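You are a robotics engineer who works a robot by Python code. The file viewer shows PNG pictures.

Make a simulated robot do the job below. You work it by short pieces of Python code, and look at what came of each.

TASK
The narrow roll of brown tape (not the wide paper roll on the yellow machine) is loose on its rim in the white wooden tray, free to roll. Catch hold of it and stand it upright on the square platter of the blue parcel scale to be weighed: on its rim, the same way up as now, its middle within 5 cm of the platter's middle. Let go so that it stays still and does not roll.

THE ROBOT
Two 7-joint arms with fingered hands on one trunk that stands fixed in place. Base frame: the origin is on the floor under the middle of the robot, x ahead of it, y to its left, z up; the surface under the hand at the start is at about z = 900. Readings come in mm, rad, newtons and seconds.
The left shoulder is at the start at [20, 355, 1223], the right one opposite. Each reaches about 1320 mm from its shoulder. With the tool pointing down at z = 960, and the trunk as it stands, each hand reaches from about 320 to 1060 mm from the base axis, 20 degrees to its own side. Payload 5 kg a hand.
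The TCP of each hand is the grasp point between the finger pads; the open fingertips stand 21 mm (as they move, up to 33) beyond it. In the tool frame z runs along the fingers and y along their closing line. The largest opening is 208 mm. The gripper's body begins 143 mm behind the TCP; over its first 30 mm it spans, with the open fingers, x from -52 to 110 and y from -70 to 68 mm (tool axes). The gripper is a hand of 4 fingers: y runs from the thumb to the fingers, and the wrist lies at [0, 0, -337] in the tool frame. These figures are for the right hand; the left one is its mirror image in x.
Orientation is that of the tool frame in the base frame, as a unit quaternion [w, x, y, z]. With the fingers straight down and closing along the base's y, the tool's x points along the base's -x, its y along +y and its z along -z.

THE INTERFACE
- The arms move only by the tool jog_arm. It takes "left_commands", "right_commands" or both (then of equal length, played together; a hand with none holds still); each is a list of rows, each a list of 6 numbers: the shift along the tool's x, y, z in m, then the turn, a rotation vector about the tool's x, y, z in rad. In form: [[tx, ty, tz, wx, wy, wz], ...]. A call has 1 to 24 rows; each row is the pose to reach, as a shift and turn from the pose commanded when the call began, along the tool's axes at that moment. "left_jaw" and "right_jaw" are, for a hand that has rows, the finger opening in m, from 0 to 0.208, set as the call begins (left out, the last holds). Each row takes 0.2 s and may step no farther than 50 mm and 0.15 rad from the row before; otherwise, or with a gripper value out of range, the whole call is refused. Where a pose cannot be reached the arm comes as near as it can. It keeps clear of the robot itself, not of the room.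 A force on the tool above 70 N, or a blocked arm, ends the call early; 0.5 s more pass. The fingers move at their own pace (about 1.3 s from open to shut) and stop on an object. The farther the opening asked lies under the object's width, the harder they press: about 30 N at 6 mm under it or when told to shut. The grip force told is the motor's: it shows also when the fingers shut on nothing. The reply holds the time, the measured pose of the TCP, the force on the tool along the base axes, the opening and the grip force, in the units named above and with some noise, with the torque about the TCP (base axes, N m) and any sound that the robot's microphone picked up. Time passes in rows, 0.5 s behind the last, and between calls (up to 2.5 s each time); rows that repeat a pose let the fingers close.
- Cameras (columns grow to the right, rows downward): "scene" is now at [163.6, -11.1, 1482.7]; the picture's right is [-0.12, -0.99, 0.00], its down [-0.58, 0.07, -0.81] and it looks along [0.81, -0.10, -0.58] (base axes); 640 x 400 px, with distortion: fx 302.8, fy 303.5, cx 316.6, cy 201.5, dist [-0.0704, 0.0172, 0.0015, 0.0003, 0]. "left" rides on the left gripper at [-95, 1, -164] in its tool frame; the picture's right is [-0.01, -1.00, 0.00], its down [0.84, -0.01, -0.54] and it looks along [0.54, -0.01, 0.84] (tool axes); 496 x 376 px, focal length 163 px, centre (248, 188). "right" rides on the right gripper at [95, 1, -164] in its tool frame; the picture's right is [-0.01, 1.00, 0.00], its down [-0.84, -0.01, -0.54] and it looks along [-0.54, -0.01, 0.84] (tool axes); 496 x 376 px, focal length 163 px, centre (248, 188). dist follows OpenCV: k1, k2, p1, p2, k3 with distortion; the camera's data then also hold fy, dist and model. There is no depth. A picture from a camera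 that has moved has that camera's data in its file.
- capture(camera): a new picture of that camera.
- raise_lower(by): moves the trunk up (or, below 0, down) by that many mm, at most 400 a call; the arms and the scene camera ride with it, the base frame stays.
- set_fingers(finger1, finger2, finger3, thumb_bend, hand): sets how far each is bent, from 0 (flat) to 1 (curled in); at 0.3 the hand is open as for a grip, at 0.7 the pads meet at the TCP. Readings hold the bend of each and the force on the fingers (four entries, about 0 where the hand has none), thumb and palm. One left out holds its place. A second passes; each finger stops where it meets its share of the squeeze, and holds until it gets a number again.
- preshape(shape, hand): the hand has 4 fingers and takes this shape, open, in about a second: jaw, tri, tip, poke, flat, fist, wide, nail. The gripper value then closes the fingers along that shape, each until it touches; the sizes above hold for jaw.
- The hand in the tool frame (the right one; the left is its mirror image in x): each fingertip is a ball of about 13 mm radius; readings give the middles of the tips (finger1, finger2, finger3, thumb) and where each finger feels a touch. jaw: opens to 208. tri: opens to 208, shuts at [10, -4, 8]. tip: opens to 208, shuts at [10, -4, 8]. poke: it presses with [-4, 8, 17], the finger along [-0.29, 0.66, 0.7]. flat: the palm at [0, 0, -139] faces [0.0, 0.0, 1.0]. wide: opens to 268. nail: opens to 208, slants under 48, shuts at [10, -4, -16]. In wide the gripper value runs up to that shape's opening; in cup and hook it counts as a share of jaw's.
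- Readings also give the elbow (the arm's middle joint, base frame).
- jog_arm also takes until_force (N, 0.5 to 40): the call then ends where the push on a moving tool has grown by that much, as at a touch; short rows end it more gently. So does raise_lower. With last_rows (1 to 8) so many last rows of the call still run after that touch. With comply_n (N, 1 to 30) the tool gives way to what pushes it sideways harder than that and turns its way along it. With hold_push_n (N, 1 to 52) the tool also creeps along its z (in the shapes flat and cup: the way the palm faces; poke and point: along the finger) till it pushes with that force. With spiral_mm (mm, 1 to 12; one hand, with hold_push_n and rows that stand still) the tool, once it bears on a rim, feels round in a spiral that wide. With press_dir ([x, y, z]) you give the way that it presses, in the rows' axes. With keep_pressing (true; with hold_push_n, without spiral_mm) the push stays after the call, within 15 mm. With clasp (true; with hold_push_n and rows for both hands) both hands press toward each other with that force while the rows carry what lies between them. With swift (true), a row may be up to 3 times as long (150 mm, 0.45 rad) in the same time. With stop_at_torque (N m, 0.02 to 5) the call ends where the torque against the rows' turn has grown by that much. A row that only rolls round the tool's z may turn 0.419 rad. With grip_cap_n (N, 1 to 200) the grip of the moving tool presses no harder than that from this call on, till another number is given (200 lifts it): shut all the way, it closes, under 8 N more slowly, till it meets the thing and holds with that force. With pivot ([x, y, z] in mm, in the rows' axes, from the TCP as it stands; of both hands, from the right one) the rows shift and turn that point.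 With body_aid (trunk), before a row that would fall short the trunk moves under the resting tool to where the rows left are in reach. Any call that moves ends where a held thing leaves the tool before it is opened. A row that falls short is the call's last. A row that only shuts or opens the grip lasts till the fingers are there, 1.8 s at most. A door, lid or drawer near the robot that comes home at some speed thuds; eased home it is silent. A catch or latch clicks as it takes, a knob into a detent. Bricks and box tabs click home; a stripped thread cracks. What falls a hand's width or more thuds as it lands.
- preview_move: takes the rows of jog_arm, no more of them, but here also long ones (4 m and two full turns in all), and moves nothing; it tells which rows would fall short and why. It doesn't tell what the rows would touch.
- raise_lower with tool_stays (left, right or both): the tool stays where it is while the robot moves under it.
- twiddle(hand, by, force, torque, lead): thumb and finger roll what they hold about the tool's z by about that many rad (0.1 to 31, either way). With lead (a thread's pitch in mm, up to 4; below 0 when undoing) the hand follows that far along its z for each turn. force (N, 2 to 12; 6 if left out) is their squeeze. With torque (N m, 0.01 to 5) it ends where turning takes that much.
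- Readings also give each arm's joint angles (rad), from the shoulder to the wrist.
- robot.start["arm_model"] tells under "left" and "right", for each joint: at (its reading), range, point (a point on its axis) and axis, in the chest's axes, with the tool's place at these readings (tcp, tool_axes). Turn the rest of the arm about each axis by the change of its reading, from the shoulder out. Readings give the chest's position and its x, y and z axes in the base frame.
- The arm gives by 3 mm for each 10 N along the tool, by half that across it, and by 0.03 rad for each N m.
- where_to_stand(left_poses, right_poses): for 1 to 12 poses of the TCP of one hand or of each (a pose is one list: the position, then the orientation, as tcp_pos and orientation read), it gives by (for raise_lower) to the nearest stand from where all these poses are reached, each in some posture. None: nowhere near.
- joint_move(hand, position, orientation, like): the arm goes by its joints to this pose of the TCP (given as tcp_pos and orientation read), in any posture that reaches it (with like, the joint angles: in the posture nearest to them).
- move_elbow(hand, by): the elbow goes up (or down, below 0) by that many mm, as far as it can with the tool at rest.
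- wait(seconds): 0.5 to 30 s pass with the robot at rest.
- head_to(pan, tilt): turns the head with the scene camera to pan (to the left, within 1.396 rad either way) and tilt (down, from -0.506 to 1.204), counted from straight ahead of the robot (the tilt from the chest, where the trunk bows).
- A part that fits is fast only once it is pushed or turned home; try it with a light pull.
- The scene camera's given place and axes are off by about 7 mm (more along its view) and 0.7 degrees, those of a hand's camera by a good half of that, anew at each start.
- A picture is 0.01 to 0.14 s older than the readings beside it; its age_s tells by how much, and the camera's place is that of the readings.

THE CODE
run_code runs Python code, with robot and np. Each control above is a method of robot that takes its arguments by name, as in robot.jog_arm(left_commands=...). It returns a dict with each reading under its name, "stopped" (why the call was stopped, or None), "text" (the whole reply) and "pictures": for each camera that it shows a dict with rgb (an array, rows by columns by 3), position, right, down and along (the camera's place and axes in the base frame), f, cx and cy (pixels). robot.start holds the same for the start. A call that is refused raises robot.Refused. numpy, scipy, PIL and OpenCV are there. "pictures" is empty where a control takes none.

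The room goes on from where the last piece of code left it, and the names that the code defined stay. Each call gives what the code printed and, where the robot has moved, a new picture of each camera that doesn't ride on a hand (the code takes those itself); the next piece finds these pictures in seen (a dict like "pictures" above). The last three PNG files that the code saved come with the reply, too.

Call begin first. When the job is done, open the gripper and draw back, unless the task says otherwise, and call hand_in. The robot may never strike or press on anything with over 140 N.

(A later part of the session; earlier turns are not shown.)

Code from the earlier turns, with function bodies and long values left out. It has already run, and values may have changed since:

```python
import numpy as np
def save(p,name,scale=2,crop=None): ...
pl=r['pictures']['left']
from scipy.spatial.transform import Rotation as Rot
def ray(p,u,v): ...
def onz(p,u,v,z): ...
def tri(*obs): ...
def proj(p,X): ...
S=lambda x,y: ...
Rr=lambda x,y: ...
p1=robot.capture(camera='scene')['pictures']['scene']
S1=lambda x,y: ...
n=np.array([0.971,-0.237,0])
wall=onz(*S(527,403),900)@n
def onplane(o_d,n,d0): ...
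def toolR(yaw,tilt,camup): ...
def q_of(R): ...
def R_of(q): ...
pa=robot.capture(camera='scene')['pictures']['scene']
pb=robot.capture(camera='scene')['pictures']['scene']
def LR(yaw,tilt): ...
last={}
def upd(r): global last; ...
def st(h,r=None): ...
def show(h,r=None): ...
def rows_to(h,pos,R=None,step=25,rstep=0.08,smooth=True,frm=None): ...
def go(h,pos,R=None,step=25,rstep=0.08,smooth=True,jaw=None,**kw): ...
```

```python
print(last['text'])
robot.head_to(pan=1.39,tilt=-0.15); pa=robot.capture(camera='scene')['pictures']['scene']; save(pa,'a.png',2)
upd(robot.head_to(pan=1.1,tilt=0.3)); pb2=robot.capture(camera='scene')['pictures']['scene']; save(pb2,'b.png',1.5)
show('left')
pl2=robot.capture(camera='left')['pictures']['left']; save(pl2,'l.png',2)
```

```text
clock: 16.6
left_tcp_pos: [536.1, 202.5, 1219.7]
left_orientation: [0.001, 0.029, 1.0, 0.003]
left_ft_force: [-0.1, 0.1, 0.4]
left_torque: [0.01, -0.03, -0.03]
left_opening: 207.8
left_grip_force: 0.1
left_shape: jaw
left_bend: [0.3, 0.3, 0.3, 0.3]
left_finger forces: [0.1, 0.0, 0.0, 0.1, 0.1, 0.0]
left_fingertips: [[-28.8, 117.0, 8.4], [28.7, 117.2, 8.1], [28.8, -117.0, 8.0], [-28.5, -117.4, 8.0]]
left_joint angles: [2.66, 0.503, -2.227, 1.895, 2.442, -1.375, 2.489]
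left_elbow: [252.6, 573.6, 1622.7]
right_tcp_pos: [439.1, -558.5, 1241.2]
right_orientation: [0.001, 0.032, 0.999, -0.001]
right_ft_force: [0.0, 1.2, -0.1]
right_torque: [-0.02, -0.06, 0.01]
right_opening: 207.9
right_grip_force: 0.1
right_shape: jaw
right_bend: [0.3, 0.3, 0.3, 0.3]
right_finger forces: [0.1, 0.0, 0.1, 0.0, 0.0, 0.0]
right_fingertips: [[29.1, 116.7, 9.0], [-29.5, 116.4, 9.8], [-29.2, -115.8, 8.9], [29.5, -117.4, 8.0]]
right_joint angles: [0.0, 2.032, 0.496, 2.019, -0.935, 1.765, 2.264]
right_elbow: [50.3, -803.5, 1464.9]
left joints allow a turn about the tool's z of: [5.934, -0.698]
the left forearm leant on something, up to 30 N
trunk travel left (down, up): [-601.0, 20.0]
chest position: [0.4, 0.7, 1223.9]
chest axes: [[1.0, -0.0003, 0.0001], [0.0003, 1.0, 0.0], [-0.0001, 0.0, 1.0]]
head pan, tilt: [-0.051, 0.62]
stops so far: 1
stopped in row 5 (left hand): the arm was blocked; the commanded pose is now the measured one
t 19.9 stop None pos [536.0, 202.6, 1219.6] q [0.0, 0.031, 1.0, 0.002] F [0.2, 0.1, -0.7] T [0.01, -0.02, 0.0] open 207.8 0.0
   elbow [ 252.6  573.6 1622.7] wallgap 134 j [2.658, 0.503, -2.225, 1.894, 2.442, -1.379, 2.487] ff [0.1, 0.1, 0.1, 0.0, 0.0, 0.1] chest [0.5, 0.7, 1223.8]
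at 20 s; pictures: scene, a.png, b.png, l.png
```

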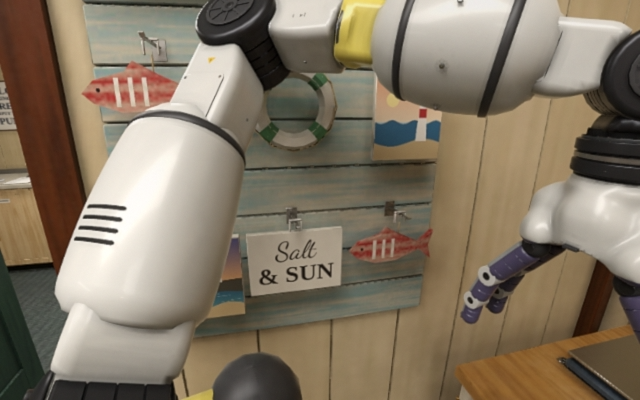

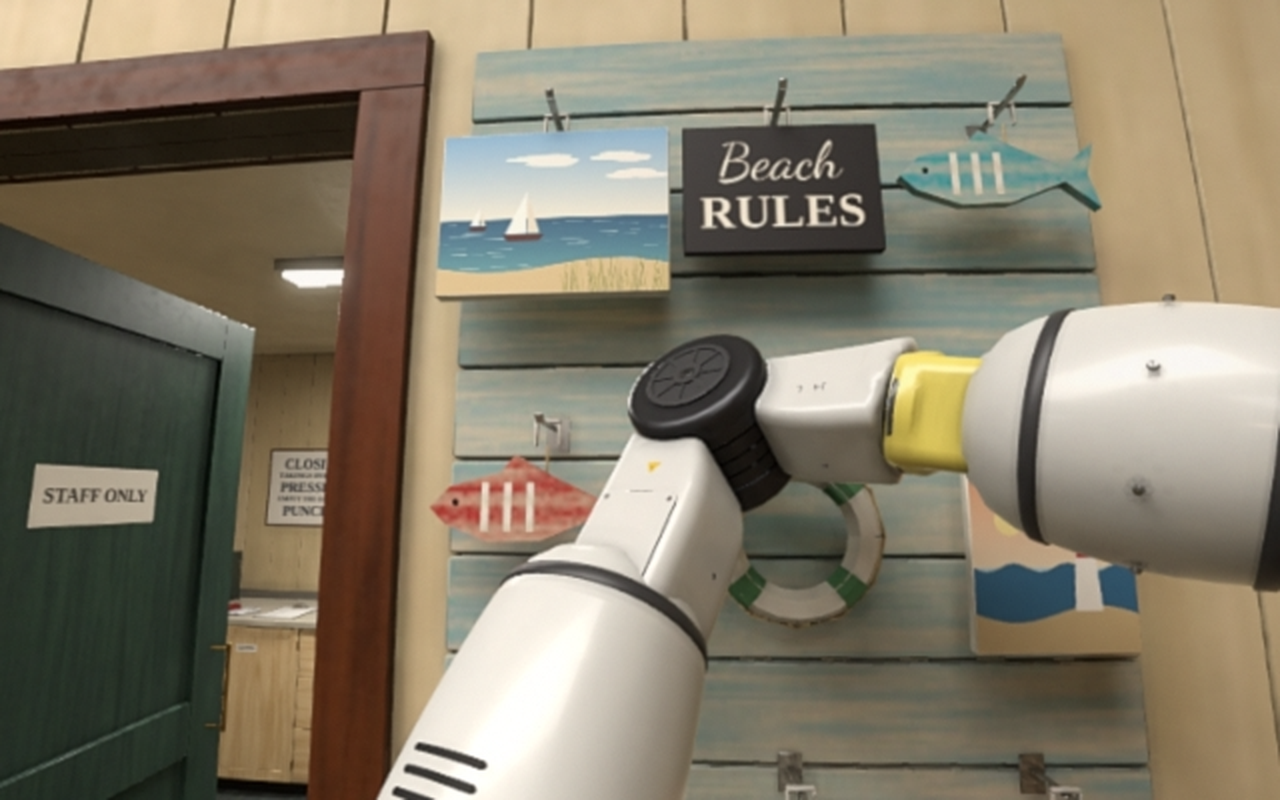

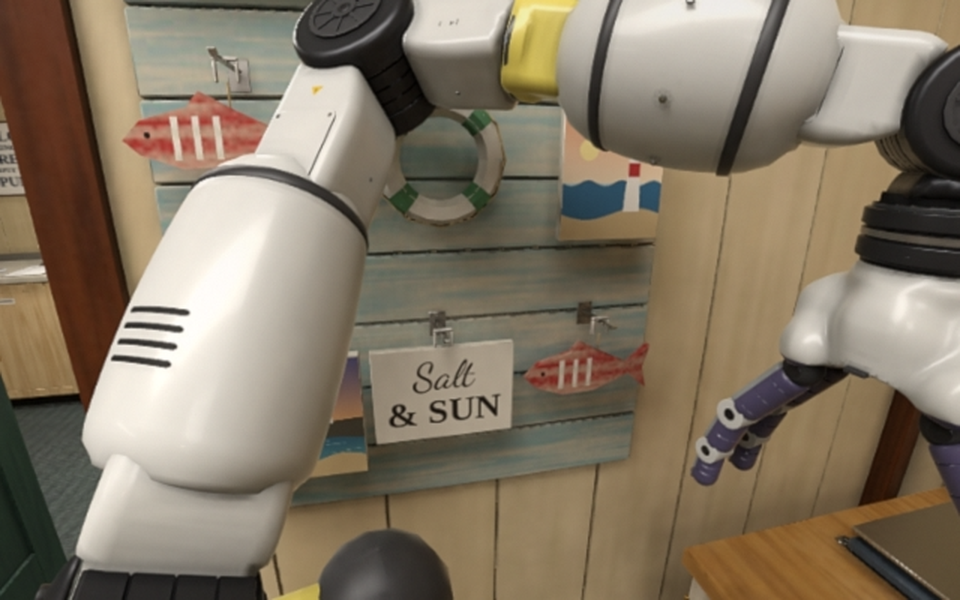

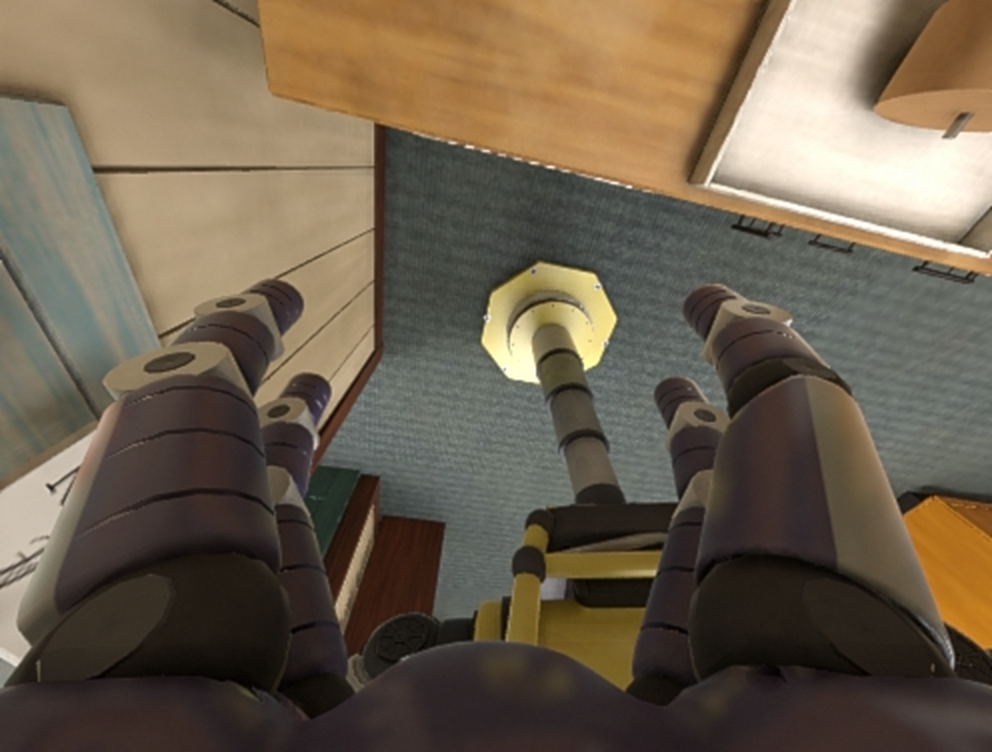

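```python
def show(h,r=None):
    r=r or last
    e=np.array(r['left_elbow'])
    print('t',r['clock'],'stop',r['stopped'],'pos',r[h+'_tcp_pos'],'q',r[h+'_orientation'],'F',r[h+'_ft_force'],'T',r[h+'_torque'],'open',r[h+'_opening'],r[h+'_grip_force'])
    print('   elbow',r[h+'_elbow'],'Lgap',round(750-e[0]*.23-e[1]*.973),'j',r[h+'_joint angles'],'ff',r[h+'_finger forces'],'chest',r['chest position'])
    for l in r['text'].split('\n'):
        if not l.startswith(('clock','left_','right_','trunk travel','chest','head pan','stops so')): print('   >>',l)
upd(robot.move_elbow(hand='left',by=25)); show('left')
upd(robot.move_elbow(hand='left',by=30)); show('left')
```

```text
t 20.6 stop None pos [536.0, 202.2, 1219.6] q [0.0, 0.031, 1.0, 0.002] F [0.1, -0.2, 0.4] T [0.03, -0.05, -0.01] open 207.8 0.1
   elbow [233.6, 551.5, 1640.9] Lgap 160 j [2.726, 0.449, -2.325, 1.894, 2.517, -1.323, 2.412] ff [0.0, 0.1, 0.1, 0.0, 0.0, 0.0] chest [0.4, 0.5, 1224.1]
t 21.4 stop None pos [536.0, 202.3, 1219.7] q [-0.001, 0.031, 1.0, 0.001] F [0.4, 0.1, 0.5] T [0.07, -0.01, 0.02] open 207.8 0.2
   elbow [198.3, 511.3, 1673.5] Lgap 207 j [2.822, 0.356, -2.464, 1.894, 2.641, -1.25, 2.292] ff [0.0, 0.0, 0.0, 0.0, 0.0, 0.0] chest [0.3, 0.5, 1224.0]
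at 21 s; pictures: scene
```

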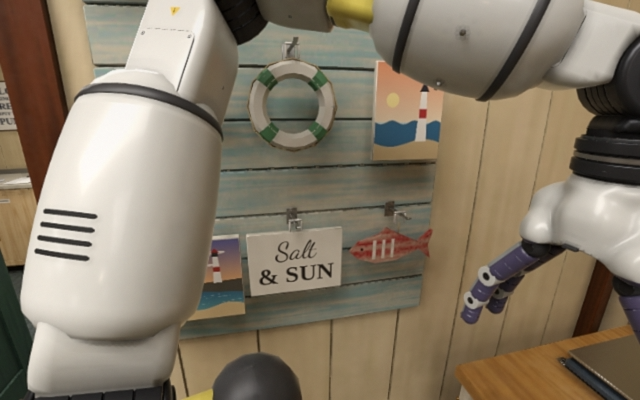

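```python
upd(robot.preshape(shape='fist',hand='left')); show('left')
upd(robot.head_to(pan=-0.1,tilt=0.62))
p0,R0=st('right')
yaw0=np.degrees(np.arctan2(R0[1,0],R0[0,0])); print(yaw0)
tot=-np.radians((76+360)-yaw0)
s=np.arange(1,23)/22; s=3*s**2-2*s**3
rows=[[0,0,0,0,0,float(tot*k)] for k in s]
print(robot.preview_move(right_commands=rows)['text'])
upd(robot.jog_arm(right_commands=rows)); show('right')
```

```text
t 23.1 stop None pos [536.0, 202.4, 1219.7] q [0.001, 0.03, 1.0, 0.002] F [0.1, -0.7, 0.0] T [-0.01, 0.02, 0.02] open 0.0 0.1
   elbow [198.3, 511.3, 1673.5] Lgap 207 j [2.824, 0.356, -2.464, 1.895, 2.639, -1.248, 2.293] ff [0.1, 0.0, 0.0, 0.0, 0.0, 0.1] chest [0.5, 0.7, 1223.9]
176.33065781664564
every row is in reach
right fingertips at the last pose, as now bent (base frame): [[560.0, -560.0, 1232.0], [546.0, -616.0, 1232.0], [321.0, -560.0, 1232.0], [334.0, -503.0, 1233.0]]
t 29.8 stop None pos [440.2, -559.8, 1242.3] q [0.002, 0.788, 0.615, 0.001] F [-0.2, -1.2, -0.6] T [0.01, -0.04, -0.03] open 207.9 0.0
   elbow [111.5, -835.2, 1381.9] Lgap 209 j [-0.419, 1.869, 1.047, 2.016, -1.028, 1.963, -2.131] ff [0.0, 0.1, 0.0, 0.1, 0.1, 0.0] chest [-0.4, -0.2, 1221.8]
   >> right joints allow a turn about the tool's z of: [5.585, -0.873]
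at 30 s; pictures: scene
```

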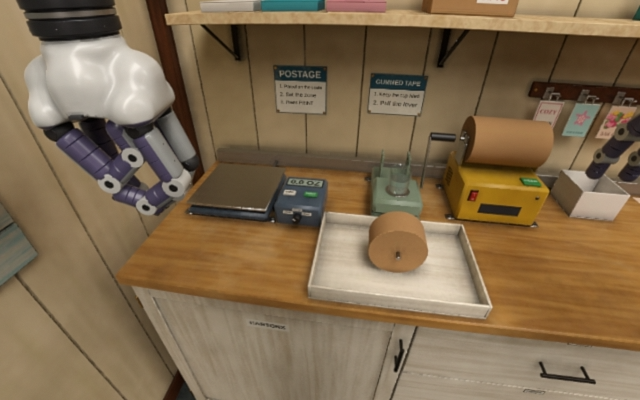

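```python
p2=robot.capture(camera='scene')['pictures']['scene']
save(p2,'a.png',7,(175,145,335,240))
RR=lambda yaw,tilt: toolR(yaw,tilt,1)
TILT=42
tgt=[660,-330,1180]
print(robot.preview_move(right_commands=rows_to('right',tgt,RR(76,TILT)))['text'])
go('right',tgt,RR(76,TILT),step=22)
h1=robot.capture(camera='right')['pictures']['right']; save(h1,'r.png',3)
```

```text
every row is in reach
right fingertips at the last pose, as now bent (base frame): [[779.0, -331.0, 1189.0], [768.0, -373.0, 1151.0], [543.0, -317.0, 1152.0], [553.0, -276.0, 1191.0]]
t 34.9 stop None pos [659.9, -330.4, 1176.6] q [-0.22, 0.738, 0.572, 0.282] F [-1.0, 0.8, 0.5] T [0.06, 0.0, 0.04] open 207.9 0.1
   elbow [212.3, -803.0, 1377.4] Lgap 205 j [-0.84, 2.002, 1.073, 1.852, -0.761, 1.103, -2.334] ff [0.1, 0.1, 0.0, 0.0, 0.0, 0.0] chest [-0.3, -0.8, 1223.3]
   >> right joints allow a turn about the tool's z of: [6.109, -0.698]
at 35 s; pictures: scene, a.png, r.png
```

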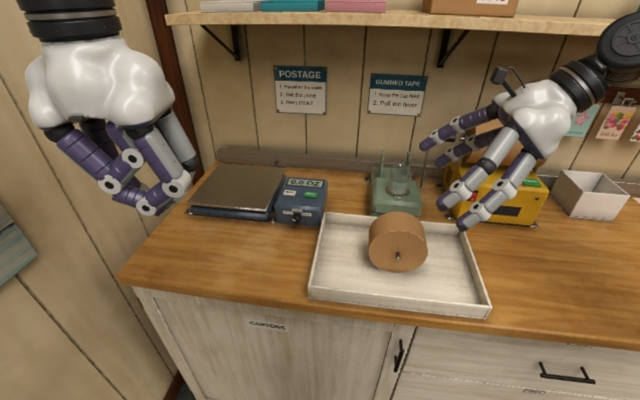

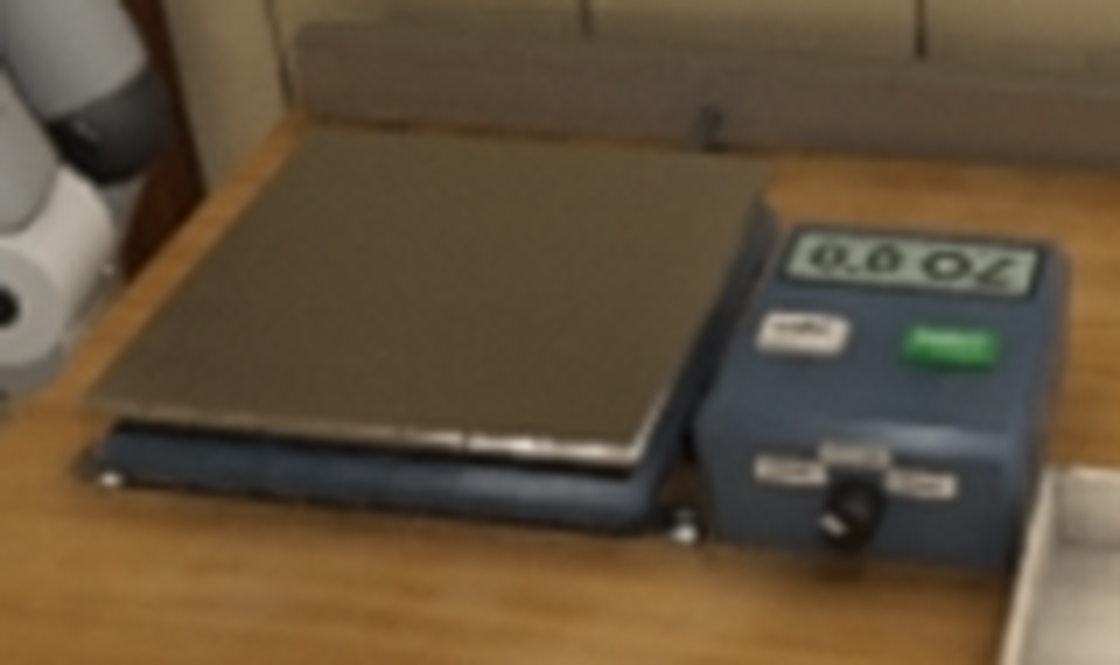

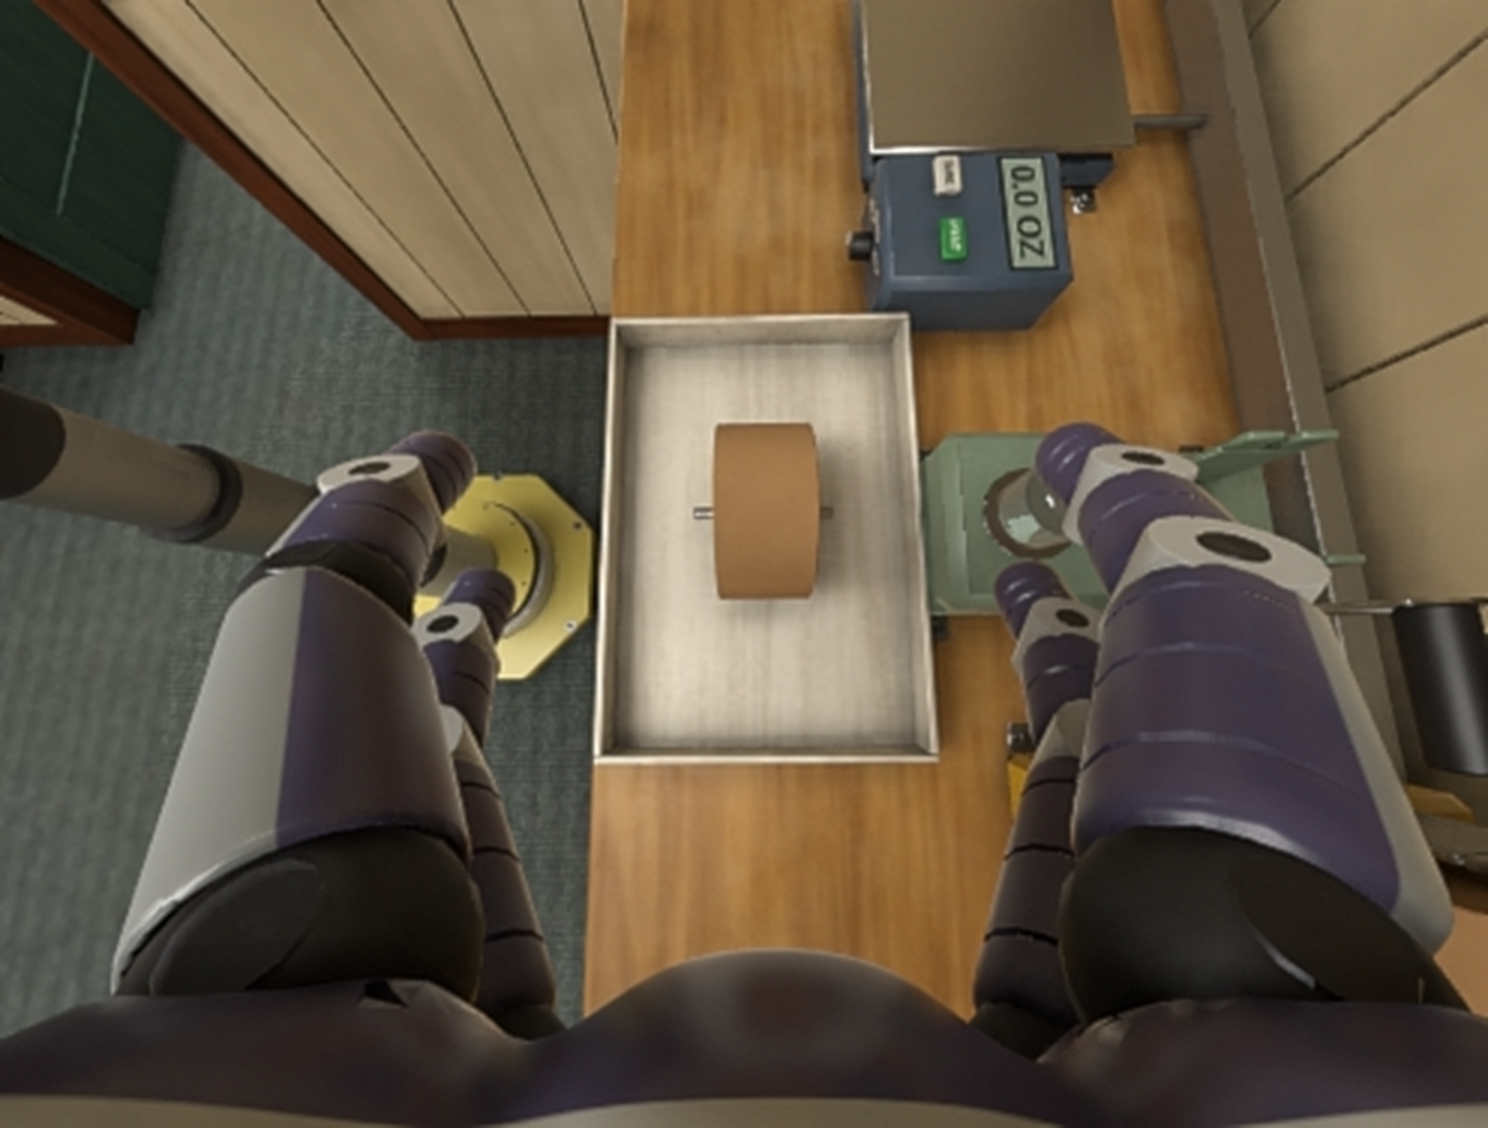

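```python
H=lambda p,x,y,s=3:(p,x/s-.5,y/s-.5)
print('tip front',tri(H(h1,695,513),S(983,638),Rr(532,412)))
for z in (966,972,978): print(z,onz(*H(h1,695,513),z).round(1),onz(*H(h1,834,512),z).round(1),[onz(*H(h1,*q),z).round(1) for q in [(717,424),(811,424),(719,598),(812,597)]])
P2=lambda x,y:(p2,175+x/7-.5,145+y/7-.5)
print('platter FR',tri(P2(632,455),H(h1,872,152)),'BR',tri(P2(775,160),H(h1,1136,146)))
mid=[830,-100,1170]
print(robot.preview_move(right_commands=rows_to('right',mid,RR(55,TILT)))['text'])
go('right',mid,RR(55,TILT),step=25,jaw=0.13)
h2=robot.capture(camera='right')['pictures']['right']; save(h2,'r.png',3)
print(robot.preview_move(right_commands=rows_to('right',[1010,140,1130],RR(35,TILT)))['text'])
```

```text
tip front (array([ 635.5, -250. ,  969.6]), [3.2, 4.5, 1.4])
966 [ 633.4 -251.5  966. ] [ 745.3 -280.9  966. ] [array([ 670.7, -179.8,  966. ]), array([ 748.6, -201.1,  966. ]), array([ 635. , -325.6,  966. ]), array([ 707.9, -344.3,  966. ])]
972 [ 633.6 -253.3  972. ] [ 743.9 -282.3  972. ] [array([ 670.4, -182.7,  972. ]), array([ 747.1, -203.6,  972. ]), array([ 635.3, -326.3,  972. ]), array([ 707. , -344.7,  972. ])]
978 [ 633.9 -255.1  978. ] [ 742.5 -283.6  978. ] [array([ 670.1, -185.6,  978. ]), array([ 745.6, -206.2,  978. ]), array([ 635.5, -326.9,  978. ]), array([ 706.2, -345.1,  978. ])]
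platter FR (array([894.6,  72.5, 941.6]), [0.3, 0.3]) BR (array([1150.5,    8.3,  939.9]), [1.0, 1.0])
every row is in reach
right fingertips at the last pose, as now bent (base frame): [[939.0, -141.0, 1183.0], [915.0, -177.0, 1144.0], [724.0, -45.0, 1144.0], [747.0, -10.0, 1184.0]]
t 39.0 stop None pos [828.0, -98.0, 1169.9] q [-0.166, 0.828, 0.434, 0.314] F [0.2, -0.7, 0.2] T [0.01, 0.06, 0.05] open 130.0 0.0
   elbow [370.5, -613.7, 1489.7] Lgap 205 j [-0.881, 2.548, 0.988, 1.67, -0.904, 0.67, -1.745] ff [0.1, 0.0, 0.0, 0.0, 0.0, 0.0] chest [-0.5, -0.4, 1223.8]
   >> right joints allow a turn about the tool's z of: [4.712, -1.396]
right hand would fall short: row 6, 7, 8, 9, 10, 11, 12, 13, 14, 15, 16, 17, 18, 19 (row 6: joint 1, 2 at its end (1 is at the shoulder); short by 17.0 mm and 0.017 rad; another posture of the arm reaches the last pose; with body_aid the robot looks for a place from which the rows are in reach)
right fingertips at the last pose, as now bent (base frame): [[1077.0, 92.0, 1145.0], [1042.0, 67.0, 1106.0], [953.0, 195.0, 1106.0], [988.0, 220.0, 1145.0]]
at 39 s; pictures: scene, r.png
```

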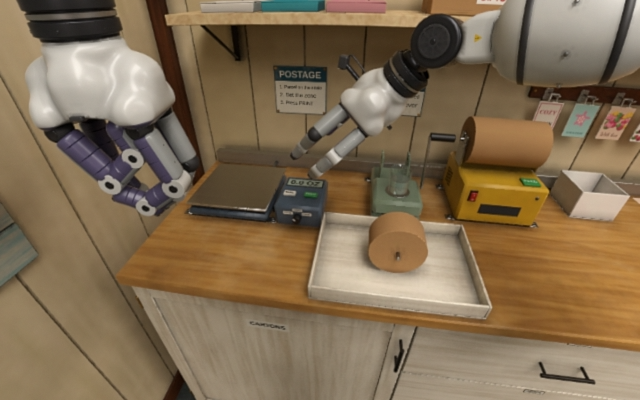

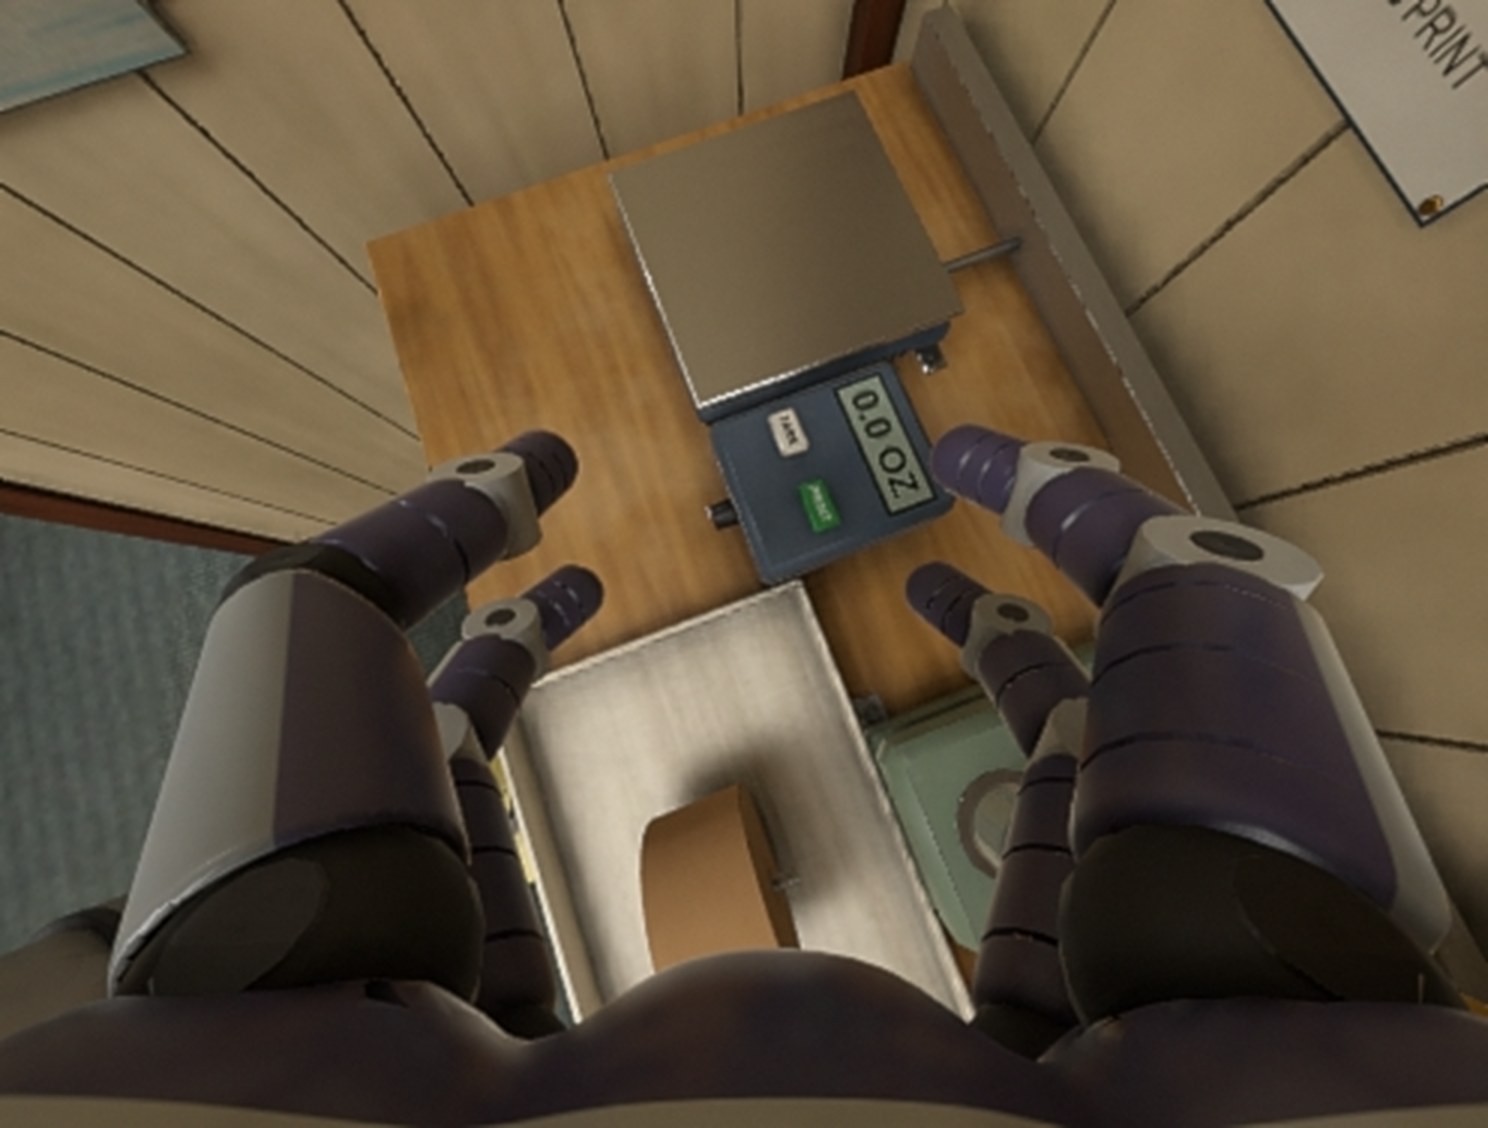

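```python
C=[tri(P2(632,455),H(h1,872,152),H(h2,700,408)),tri(P2(775,160),H(h1,1136,146),H(h2,963,311)),tri(P2(312,127),H(h2,856,90)),tri(P2(85,403),H(h2,610,175))]
for c in C: print(c)
PC=np.mean([c[0] for c in C],0); print('platter middle',PC)
print('back tip',tri(H(h1,834,512),H(h2,800,882)))
M=robot.start['arm_model']['right']
at=np.array(M['at']);rng=np.array(M['range']);pts=np.array(M['point']);axs=np.array(M['axis']);axs/=np.linalg.norm(axs,axis=1)[:,None]
CH=np.array([0,0,1223.8])
def fk(q):
    R=np.eye(3);t=np.zeros(3);P=[]
    for i in range(7):
        P.append(R@pts[i]+t+CH)
        Ri=Rot.from_rotvec(axs[i]*(q[i]-at[i])).as_matrix()
        t=R@(pts[i]-Ri@pts[i])+t; R=R@Ri
    return R@np.array(M['tcp'])+t+CH, R@np.array(M['tool_axes']).T, np.array(P)
x=fk(last['right_joint angles']); print(x[0],x[2][3],q_of(x[1]))
from scipy.optimize import least_squares
def ik(pos,R,q0,w=3.0,ez=None):
    def f(q):
        p,Rq,P=fk(q)
        e=[p-pos,300*Rot.from_matrix(Rq.T@R).as_rotvec(),w*(q-q0)*0.3]
        if ez is not None: e.append([0.1*(P[3][2]-ez)])
        return np.concatenate(e)
    s=least_squares(f,np.clip(q0,rng[:,0]+.02,rng[:,1]-.02),bounds=(rng[:,0]+.01,rng[:,1]-.01))
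    p,Rq,P=fk(s.x); return s.x.round(2),round(float(np.linalg.norm(p-pos)),1),P[3].round(),P[5].round()
q=np.array(last['right_joint angles']); qf=q.copy(); qf[0]+=np.pi; qf[1]=np.pi-q[1]; qf[2]-=np.pi
print(qf,fk(qf)[0])
for T in (42,48):
  for pos,yaw in [([688,-267,972],75),([688,-267,1100],75),([830,-100,1100],55),([PC[0],PC[1],1080],35),([PC[0],PC[1],1010],35),([PC[0],PC[1],1010],50)]:
    print(T,pos,yaw,ik(np.array(pos,float),RR(yaw,T),qf))
```

```text
(array([892.4,  70.3, 942.7]), [1.9, 1.6, 2.7])
(array([1147.4,    6.8,  941. ]), [1.2, 2.1, 2.1])
(array([1214.8,  259.9,  939.7]), [1.0, 1.0])
(array([956.1, 317.8, 943.8]), [1.5, 1.5])
platter middle [1052.675  163.7    941.8  ]
back tip (array([ 740.3, -284.5,  984. ]), [0.8, 0.8])
[ 828.23758268  -97.98083785 1170.74881902] [ 372.24399515 -614.62801819 1487.79791685] [-0.16610552135594872, 0.8276047469805177, 0.4341862163730309, 0.31458173510560533]
[ 2.26059265  0.59359265 -2.15359265  1.67       -0.904       0.67
 -1.745     ] [ 828.17756537  -97.91908428 1170.77857881]
42 [688, -267, 972] 75 (array([ 2.04,  1.05, -2.16,  1.92, -0.89,  0.73, -2.38]), 0.0, array([ 280., -782., 1331.]), array([ 630., -485., 1223.]))
42 [688, -267, 1100] 75 (array([ 2.19,  1.04, -2.1 ,  1.89, -0.81,  0.9 , -2.31]), 0.0, array([ 262., -780., 1374.]), array([ 630., -485., 1351.]))
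42 [830, -100, 1100] 55 (array([ 2.21,  0.59, -2.22,  1.72, -0.97,  0.55, -1.72]), 0.0, array([ 385., -615., 1469.]), array([ 701., -285., 1351.]))
42 [np.float64(1052.6750000000002), np.float64(163.7), 1080] 35 (array([ 1.93, -0.15, -2.22,  0.75, -0.91,  0.68, -1.42]), 0.0, array([ 495., -251., 1380.]), array([ 868.,   34., 1331.]))
42 [np.float64(1052.6750000000002), np.float64(163.7), 1010] 35 (array([ 1.88, -0.15, -2.27,  0.79, -0.94,  0.59, -1.38]), 0.0, array([ 503., -251., 1352.]), array([ 868.,   34., 1261.]))
42 [np.float64(1052.6750000000002), np.float64(163.7), 1010] 50 (array([ 1.77, -0.1 , -2.06,  0.64, -0.83,  0.73, -1.89]), 0.0, array([ 517., -271., 1304.]), array([ 908.,   -9., 1261.]))
48 [688, -267, 972] 75 (array([ 1.95,  1.11, -2.1 ,  1.92, -0.82,  0.69, -2.5 ]), 0.0, array([ 264., -797., 1302.]), array([ 623., -509., 1198.]))
48 [688, -267, 1100] 75 (array([ 2.13,  1.1 , -2.06,  1.9 , -0.76,  0.85, -2.39]), 0.0, array([ 249., -795., 1346.]), array([ 623., -509., 1326.]))
48 [830, -100, 1100] 55 (array([ 2.2 ,  0.64, -2.23,  1.78, -1.  ,  0.42, -1.72]), 0.0, array([ 377., -638., 1455.]), array([ 686., -305., 1326.]))
48 [np.float64(1052.6750000000002), np.float64(163.7), 1080] 35 (array([ 1.99, -0.11, -2.31,  0.91, -0.95,  0.48, -1.3 ]), 0.0, array([ 490., -272., 1405.]), array([ 847.,   20., 1306.]))
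48 [np.float64(1052.6750000000002), np.float64(163.7), 1010] 35 (array([ 1.94, -0.13, -2.38,  0.93, -0.96,  0.38, -1.25]), 0.0, array([ 498., -263., 1379.]), array([ 847.,   20., 1236.]))
48 [np.float64(1052.6750000000002), np.float64(163.7), 1010] 50 (array([ 1.77, -0.02, -2.06,  0.8 , -0.87,  0.55, -1.85]), 0.0, array([ 522., -312., 1309.]), array([ 892.,  -28., 1236.]))
at 39 s; pictures: none, as the robot has not moved
```

```python
TILT=46
go('right',[660,-330,1200],RR(70,TILT),step=25)
go('right',[500,-420,1230],RR(70,TILT),step=25)
q=np.array(last['right_joint angles']); qf=q.copy(); qf[0]+=np.pi; qf[1]=np.pi-q[1]; qf[2]-=np.pi
print(q,qf)
for s in np.linspace(0,1,7):
    p_,R_,P_=fk(q+(qf-q)*s); print(p_.round(),P_[3].round(),P_[5].round())
```

```text
t 43.0 stop None pos [660.7, -330.7, 1198.5] q [-0.223, 0.754, 0.527, 0.324] F [-0.3, 0.1, 0.2] T [0.01, -0.02, 0.0] open 130.0 0.2
   elbow [186.2, -816.5, 1360.6] Lgap 203 j [-0.799, 1.941, 1.068, 1.913, -0.789, 1.019, -2.232] ff [0.0, 0.0, 0.1, 0.0, 0.1, 0.0] chest [0.4, -1.6, 1222.8]
   >> right joints allow a turn about the tool's z of: [6.109, -0.873]
t 46.0 stop None pos [500.9, -418.9, 1229.5] q [-0.225, 0.753, 0.529, 0.32] F [0.0, -0.1, -0.1] T [0.02, -0.01, 0.0] open 130.0 0.1
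   elbow [57.2, -863.8, 1245.8] Lgap 203 j [-0.548, 1.59, 1.087, 2.108, -0.827, 1.335, -2.124] ff [0.0, 0.0, 0.0, 0.0, 0.0, 0.0] chest [0.3, -1.5, 1222.8]
   >> right joints allow a turn about the tool's z of: [5.061, -0.873]
[-0.548  1.59   1.087  2.108 -0.827  1.335 -2.124] [ 2.59359265  1.55159265 -2.05459265  2.108      -0.827       1.335
 -2.124     ]
[ 500. -420. 1230.] [  57. -864. 1251.] [ 418. -648. 1465.]
[ 500. -425. 1230.] [  52. -865. 1249.] [ 415. -653. 1464.]
[ 499. -427. 1230.] [  50. -865. 1246.] [ 414. -656. 1462.]
[ 499. -425. 1229.] [  52. -865. 1243.] [ 415. -656. 1460.]
[ 500. -422. 1229.] [  55. -865. 1243.] [ 417. -654. 1460.]
[ 500. -420. 1230.] [  58. -864. 1246.] [ 418. -650. 1462.]
[ 500. -420. 1230.] [  57. -864. 1251.] [ 418. -648. 1465.]
at 46 s; pictures: scene
```

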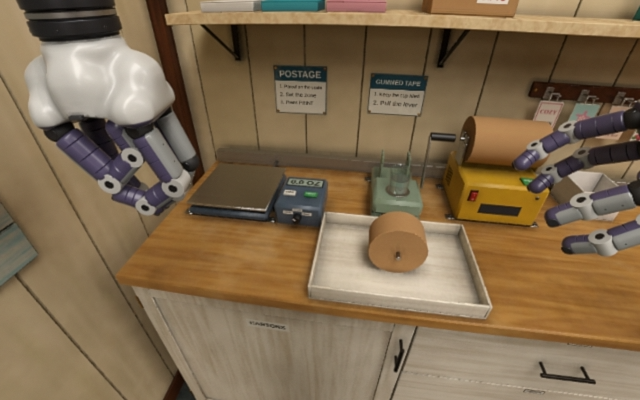

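```python
upd(robot.joint_move(hand='right',position=[500,-420,1230],orientation=q_of(RR(70,TILT)),like=[float(v) for v in qf])); show('right')
def chain(wps,h='right'):
    p0,R0=st(h)
    return [list(map(float,np.r_[R0.T@(np.array(p,float)-p0)/1000,Rot.from_matrix(R0.T@R).as_rotvec()])) for p,R in wps]
wps=[([660,-330,1180],RR(75,TILT)),([688,-267,972],RR(75,TILT)),([688,-267,1100],RR(75,TILT)),([830,-100,1100],RR(55,TILT)),([1052,164,1080],RR(40,TILT)),([1052,164,1005],RR(40,TILT))]
print(robot.preview_move(right_commands=chain(wps))['text'])
```

```text
t 59.1 stop None pos [500.4, -418.7, 1229.2] q [-0.224, 0.756, 0.526, 0.319] F [0.0, 0.0, -1.3] T [0.02, -0.01, -0.02] open 130.0 0.1
   elbow [54.2, -866.5, 1247.1] Lgap 208 j [-0.536, 1.587, 1.075, 2.112, -0.833, 1.333, -2.114] ff [0.1, 0.0, 0.0, 0.0, 0.1, 0.0] chest [-0.8, 0.3, 1223.4]
right hand would fall short: row 5, 6 (row 5: joint 1, 2 at its end (1 is at the shoulder); short by 275.0 mm and 0.209 rad; another posture of the arm reaches the last pose; with body_aid the robot looks for a place from which the rows are in reach)
right fingertips at the last pose, as now bent (base frame): [[1120.0, 123.0, 1023.0], [1090.0, 97.0, 981.0], [989.0, 216.0, 981.0], [1020.0, 242.0, 1023.0]]
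at 59 s; pictures: scene
```

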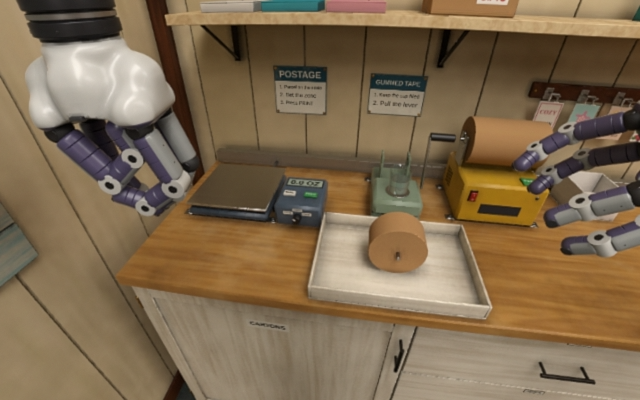

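```python
print(last['text'])
q=np.array(last['right_joint angles'])
for tp,yaw in [([660,-300,1230],65),([700,-220,1230],55)]:
    sol=ik(np.array(tp,float),RR(yaw,TILT),np.array([2.2,0.9,-2.1,1.9,-0.85,0.9,-2.0])); print(sol)
    for s in np.linspace(0,1,9):
        p_,R_,P_=fk(q+(sol[0]-q)*s); print('  ',p_.round(),P_[3].round(),P_[5].round())
```

```text
clock: 59.1
left_tcp_pos: [536.1, 202.5, 1219.6]
left_orientation: [0.0, 0.03, 1.0, 0.003]
left_ft_force: [0.7, 0.7, 0.3]
left_torque: [0.02, 0.01, -0.01]
left_opening: 0.0
left_grip_force: 0.1
left_shape: fist
left_bend: [0.72, 1.0, 0.88, 0.68]
left_finger forces: [0.0, 0.1, 0.1, 0.0, 0.1, 0.1]
left_fingertips: [[-28.1, 0.1, 13.8], [28.9, -22.9, -142.4], [28.9, 5.4, -52.0], [-29.0, -14.1, 1.0]]
left_joint angles: [2.824, 0.354, -2.466, 1.895, 2.641, -1.248, 2.292]
left_elbow: [198.1, 510.3, 1678.0]
right_tcp_pos: [500.4, -418.7, 1229.2]
right_orientation: [-0.224, 0.756, 0.526, 0.319]
right_ft_force: [0.0, 0.0, -1.3]
right_torque: [0.02, -0.01, -0.02]
right_opening: 130.0
right_grip_force: 0.1
right_shape: jaw
right_bend: [0.45, 0.45, 0.45, 0.45]
right_finger forces: [0.1, 0.0, 0.0, 0.0, 0.1, 0.0]
right_fingertips: [[29.4, 77.8, 8.5], [-28.9, 78.1, 8.8], [-28.5, -78.1, 9.4], [28.7, -77.4, 9.6]]
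right_joint angles: [-0.536, 1.587, 1.075, 2.112, -0.833, 1.333, -2.114]
right_elbow: [54.2, -866.5, 1247.1]
trunk travel left (down, up): [-601.0, 20.0]
chest position: [-0.8, 0.3, 1223.4]
chest axes: [[1.0, 0.0, 0.0], [0.0, 1.0, 0.0], [0.0, 0.0, 1.0]]
head pan, tilt: [-0.099, 0.618]
stops so far: 1
(array([ 2.37,  1.16, -2.03,  1.95, -0.86,  0.99, -2.03]), 0.0, array([ 195., -810., 1379.]), array([ 558., -520., 1464.]))
   [ 500. -421. 1229.] [  56. -864. 1250.] [ 417. -648. 1464.]
   [ 518. -432. 1226.] [  49. -865. 1223.] [ 422. -674. 1440.]
   [ 538. -424. 1223.] [  62. -864. 1196.] [ 438. -683. 1415.]
   [ 561. -398. 1222.] [  92. -859. 1178.] [ 466. -671. 1396.]
   [ 582. -358. 1223.] [ 133. -852. 1179.] [ 499. -640. 1389.]
   [ 601. -315. 1225.] [ 174. -842. 1203.] [ 529. -597. 1395.]
   [ 618. -282. 1226.] [ 205. -831. 1249.] [ 550. -554. 1413.]
   [ 637. -273. 1226.] [ 214. -820. 1311.] [ 560. -524. 1437.]
   [ 660. -301. 1231.] [ 195. -809. 1380.] [ 558. -520. 1466.]
(array([ 2.43,  0.98, -2.12,  1.99, -1.01,  0.78, -1.68]), 0.0, array([ 237., -762., 1445.]), array([ 561., -419., 1464.]))
   [ 500. -421. 1229.] [  56. -864. 1250.] [ 417. -648. 1464.]
   [ 526. -433. 1225.] [  47. -865. 1212.] [ 421. -678. 1431.]
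   [ 555. -417. 1221.] [  67. -862. 1173.] [ 442. -682. 1397.]
   [ 585. -374. 1222.] [ 112. -853. 1150.] [ 477. -655. 1374.]
   [ 611. -309. 1228.] [ 170. -839. 1155.] [ 517. -601. 1370.]
   [ 628. -240. 1232.] [ 228. -821. 1193.] [ 548. -531. 1383.]
   [ 642. -189. 1230.] [ 266. -801. 1262.] [ 565. -465. 1407.]
   [ 665. -176. 1225.] [ 272. -781. 1352.] [ 568. -422. 1434.]
   [ 701. -221. 1232.] [ 237. -761. 1446.] [ 562. -419. 1467.]
at 59 s; pictures: none, as the robot has not moved
```

```python
upd(robot.joint_move(hand='right',position=[660,-300,1230],orientation=q_of(RR(65,TILT)),like=[2.37,1.16,-2.03,1.95,-0.86,0.99,-2.03])); show('right')
print(robot.preview_move(right_commands=chain(wps))['text'])
```

```text
t 71.2 stop None pos [659.2, -300.3, 1229.9] q [-0.211, 0.775, 0.496, 0.33] F [0.0, 0.4, -0.6] T [-0.02, -0.01, 0.01] open 130.0 0.0
   elbow [205.4, -813.7, 1359.9] Lgap 208 j [2.264, 1.178, -1.906, 1.953, -0.906, 1.019, -2.004] ff [0.1, 0.0, 0.0, 0.1, 0.0, 0.0] chest [-0.4, -0.4, 1225.6]
every row is in reach
right fingertips at the last pose, as now bent (base frame): [[1125.0, 119.0, 1018.0], [1094.0, 94.0, 977.0], [994.0, 213.0, 977.0], [1025.0, 239.0, 1018.0]]
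at 71 s; pictures: scene
```

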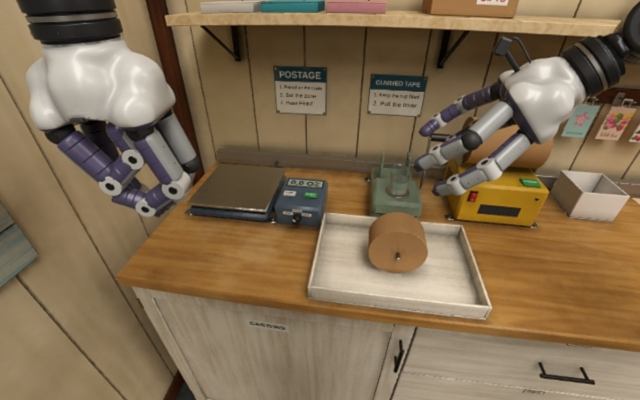

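```python
go('right',[830,-100,1140],RR(55,TILT),step=25)
go('right',[950,45,1120],RR(46,TILT),step=20)
h3=robot.capture(camera='right')['pictures']['right']
go('right',[1052,164,1090],RR(40,TILT),step=20)
h4=robot.capture(camera='right')['pictures']['right']; save(h3,'a.png',3); save(h4,'r.png',3)
```

```text
t 75.0 stop None pos [831.5, -99.1, 1140.4] q [-0.181, 0.817, 0.425, 0.345] F [-0.2, -0.7, -0.1] T [0.0, -0.03, -0.03] open 130.0 0.0
   elbow [383.3, -652.7, 1429.4] Lgap 209 j [2.129, 0.677, -2.037, 1.733, -1.114, 0.621, -1.634] ff [0.0, 0.0, 0.0, 0.0, 0.0, 0.0] chest [-0.8, 0.3, 1224.1]
   >> right joints allow a turn about the tool's z of: [5.236, -1.396]
t 78.7 stop None pos [950.8, 42.8, 1121.1] q [-0.151, 0.848, 0.358, 0.36] F [0.7, 0.0, -0.1] T [-0.02, 0.01, -0.07] open 130.0 0.0
   elbow [468.7, -470.6, 1442.9] Lgap 207 j [2.066, 0.29, -2.096, 1.375, -1.154, 0.545, -1.391] ff [0.0, 0.0, 0.0, 0.0, 0.1, 0.0] chest [0.1, -0.0, 1224.1]
   >> right joints allow a turn about the tool's z of: [5.061, -1.571]
t 81.8 stop None pos [1051.3, 164.0, 1088.7] q [-0.134, 0.864, 0.317, 0.367] F [0.2, -0.4, 0.2] T [-0.02, 0.0, -0.02] open 130.0 0.1
   elbow [510.9, -298.9, 1359.4] Lgap 207 j [1.874, -0.045, -2.025, 0.836, -1.124, 0.651, -1.447] ff [0.1, 0.1, 0.0, 0.0, 0.0, 0.1] chest [0.1, -0.0, 1224.1]
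   >> right joints allow a turn about the tool's z of: [4.712, -1.571]
at 82 s; pictures: scene, a.png, r.png
```

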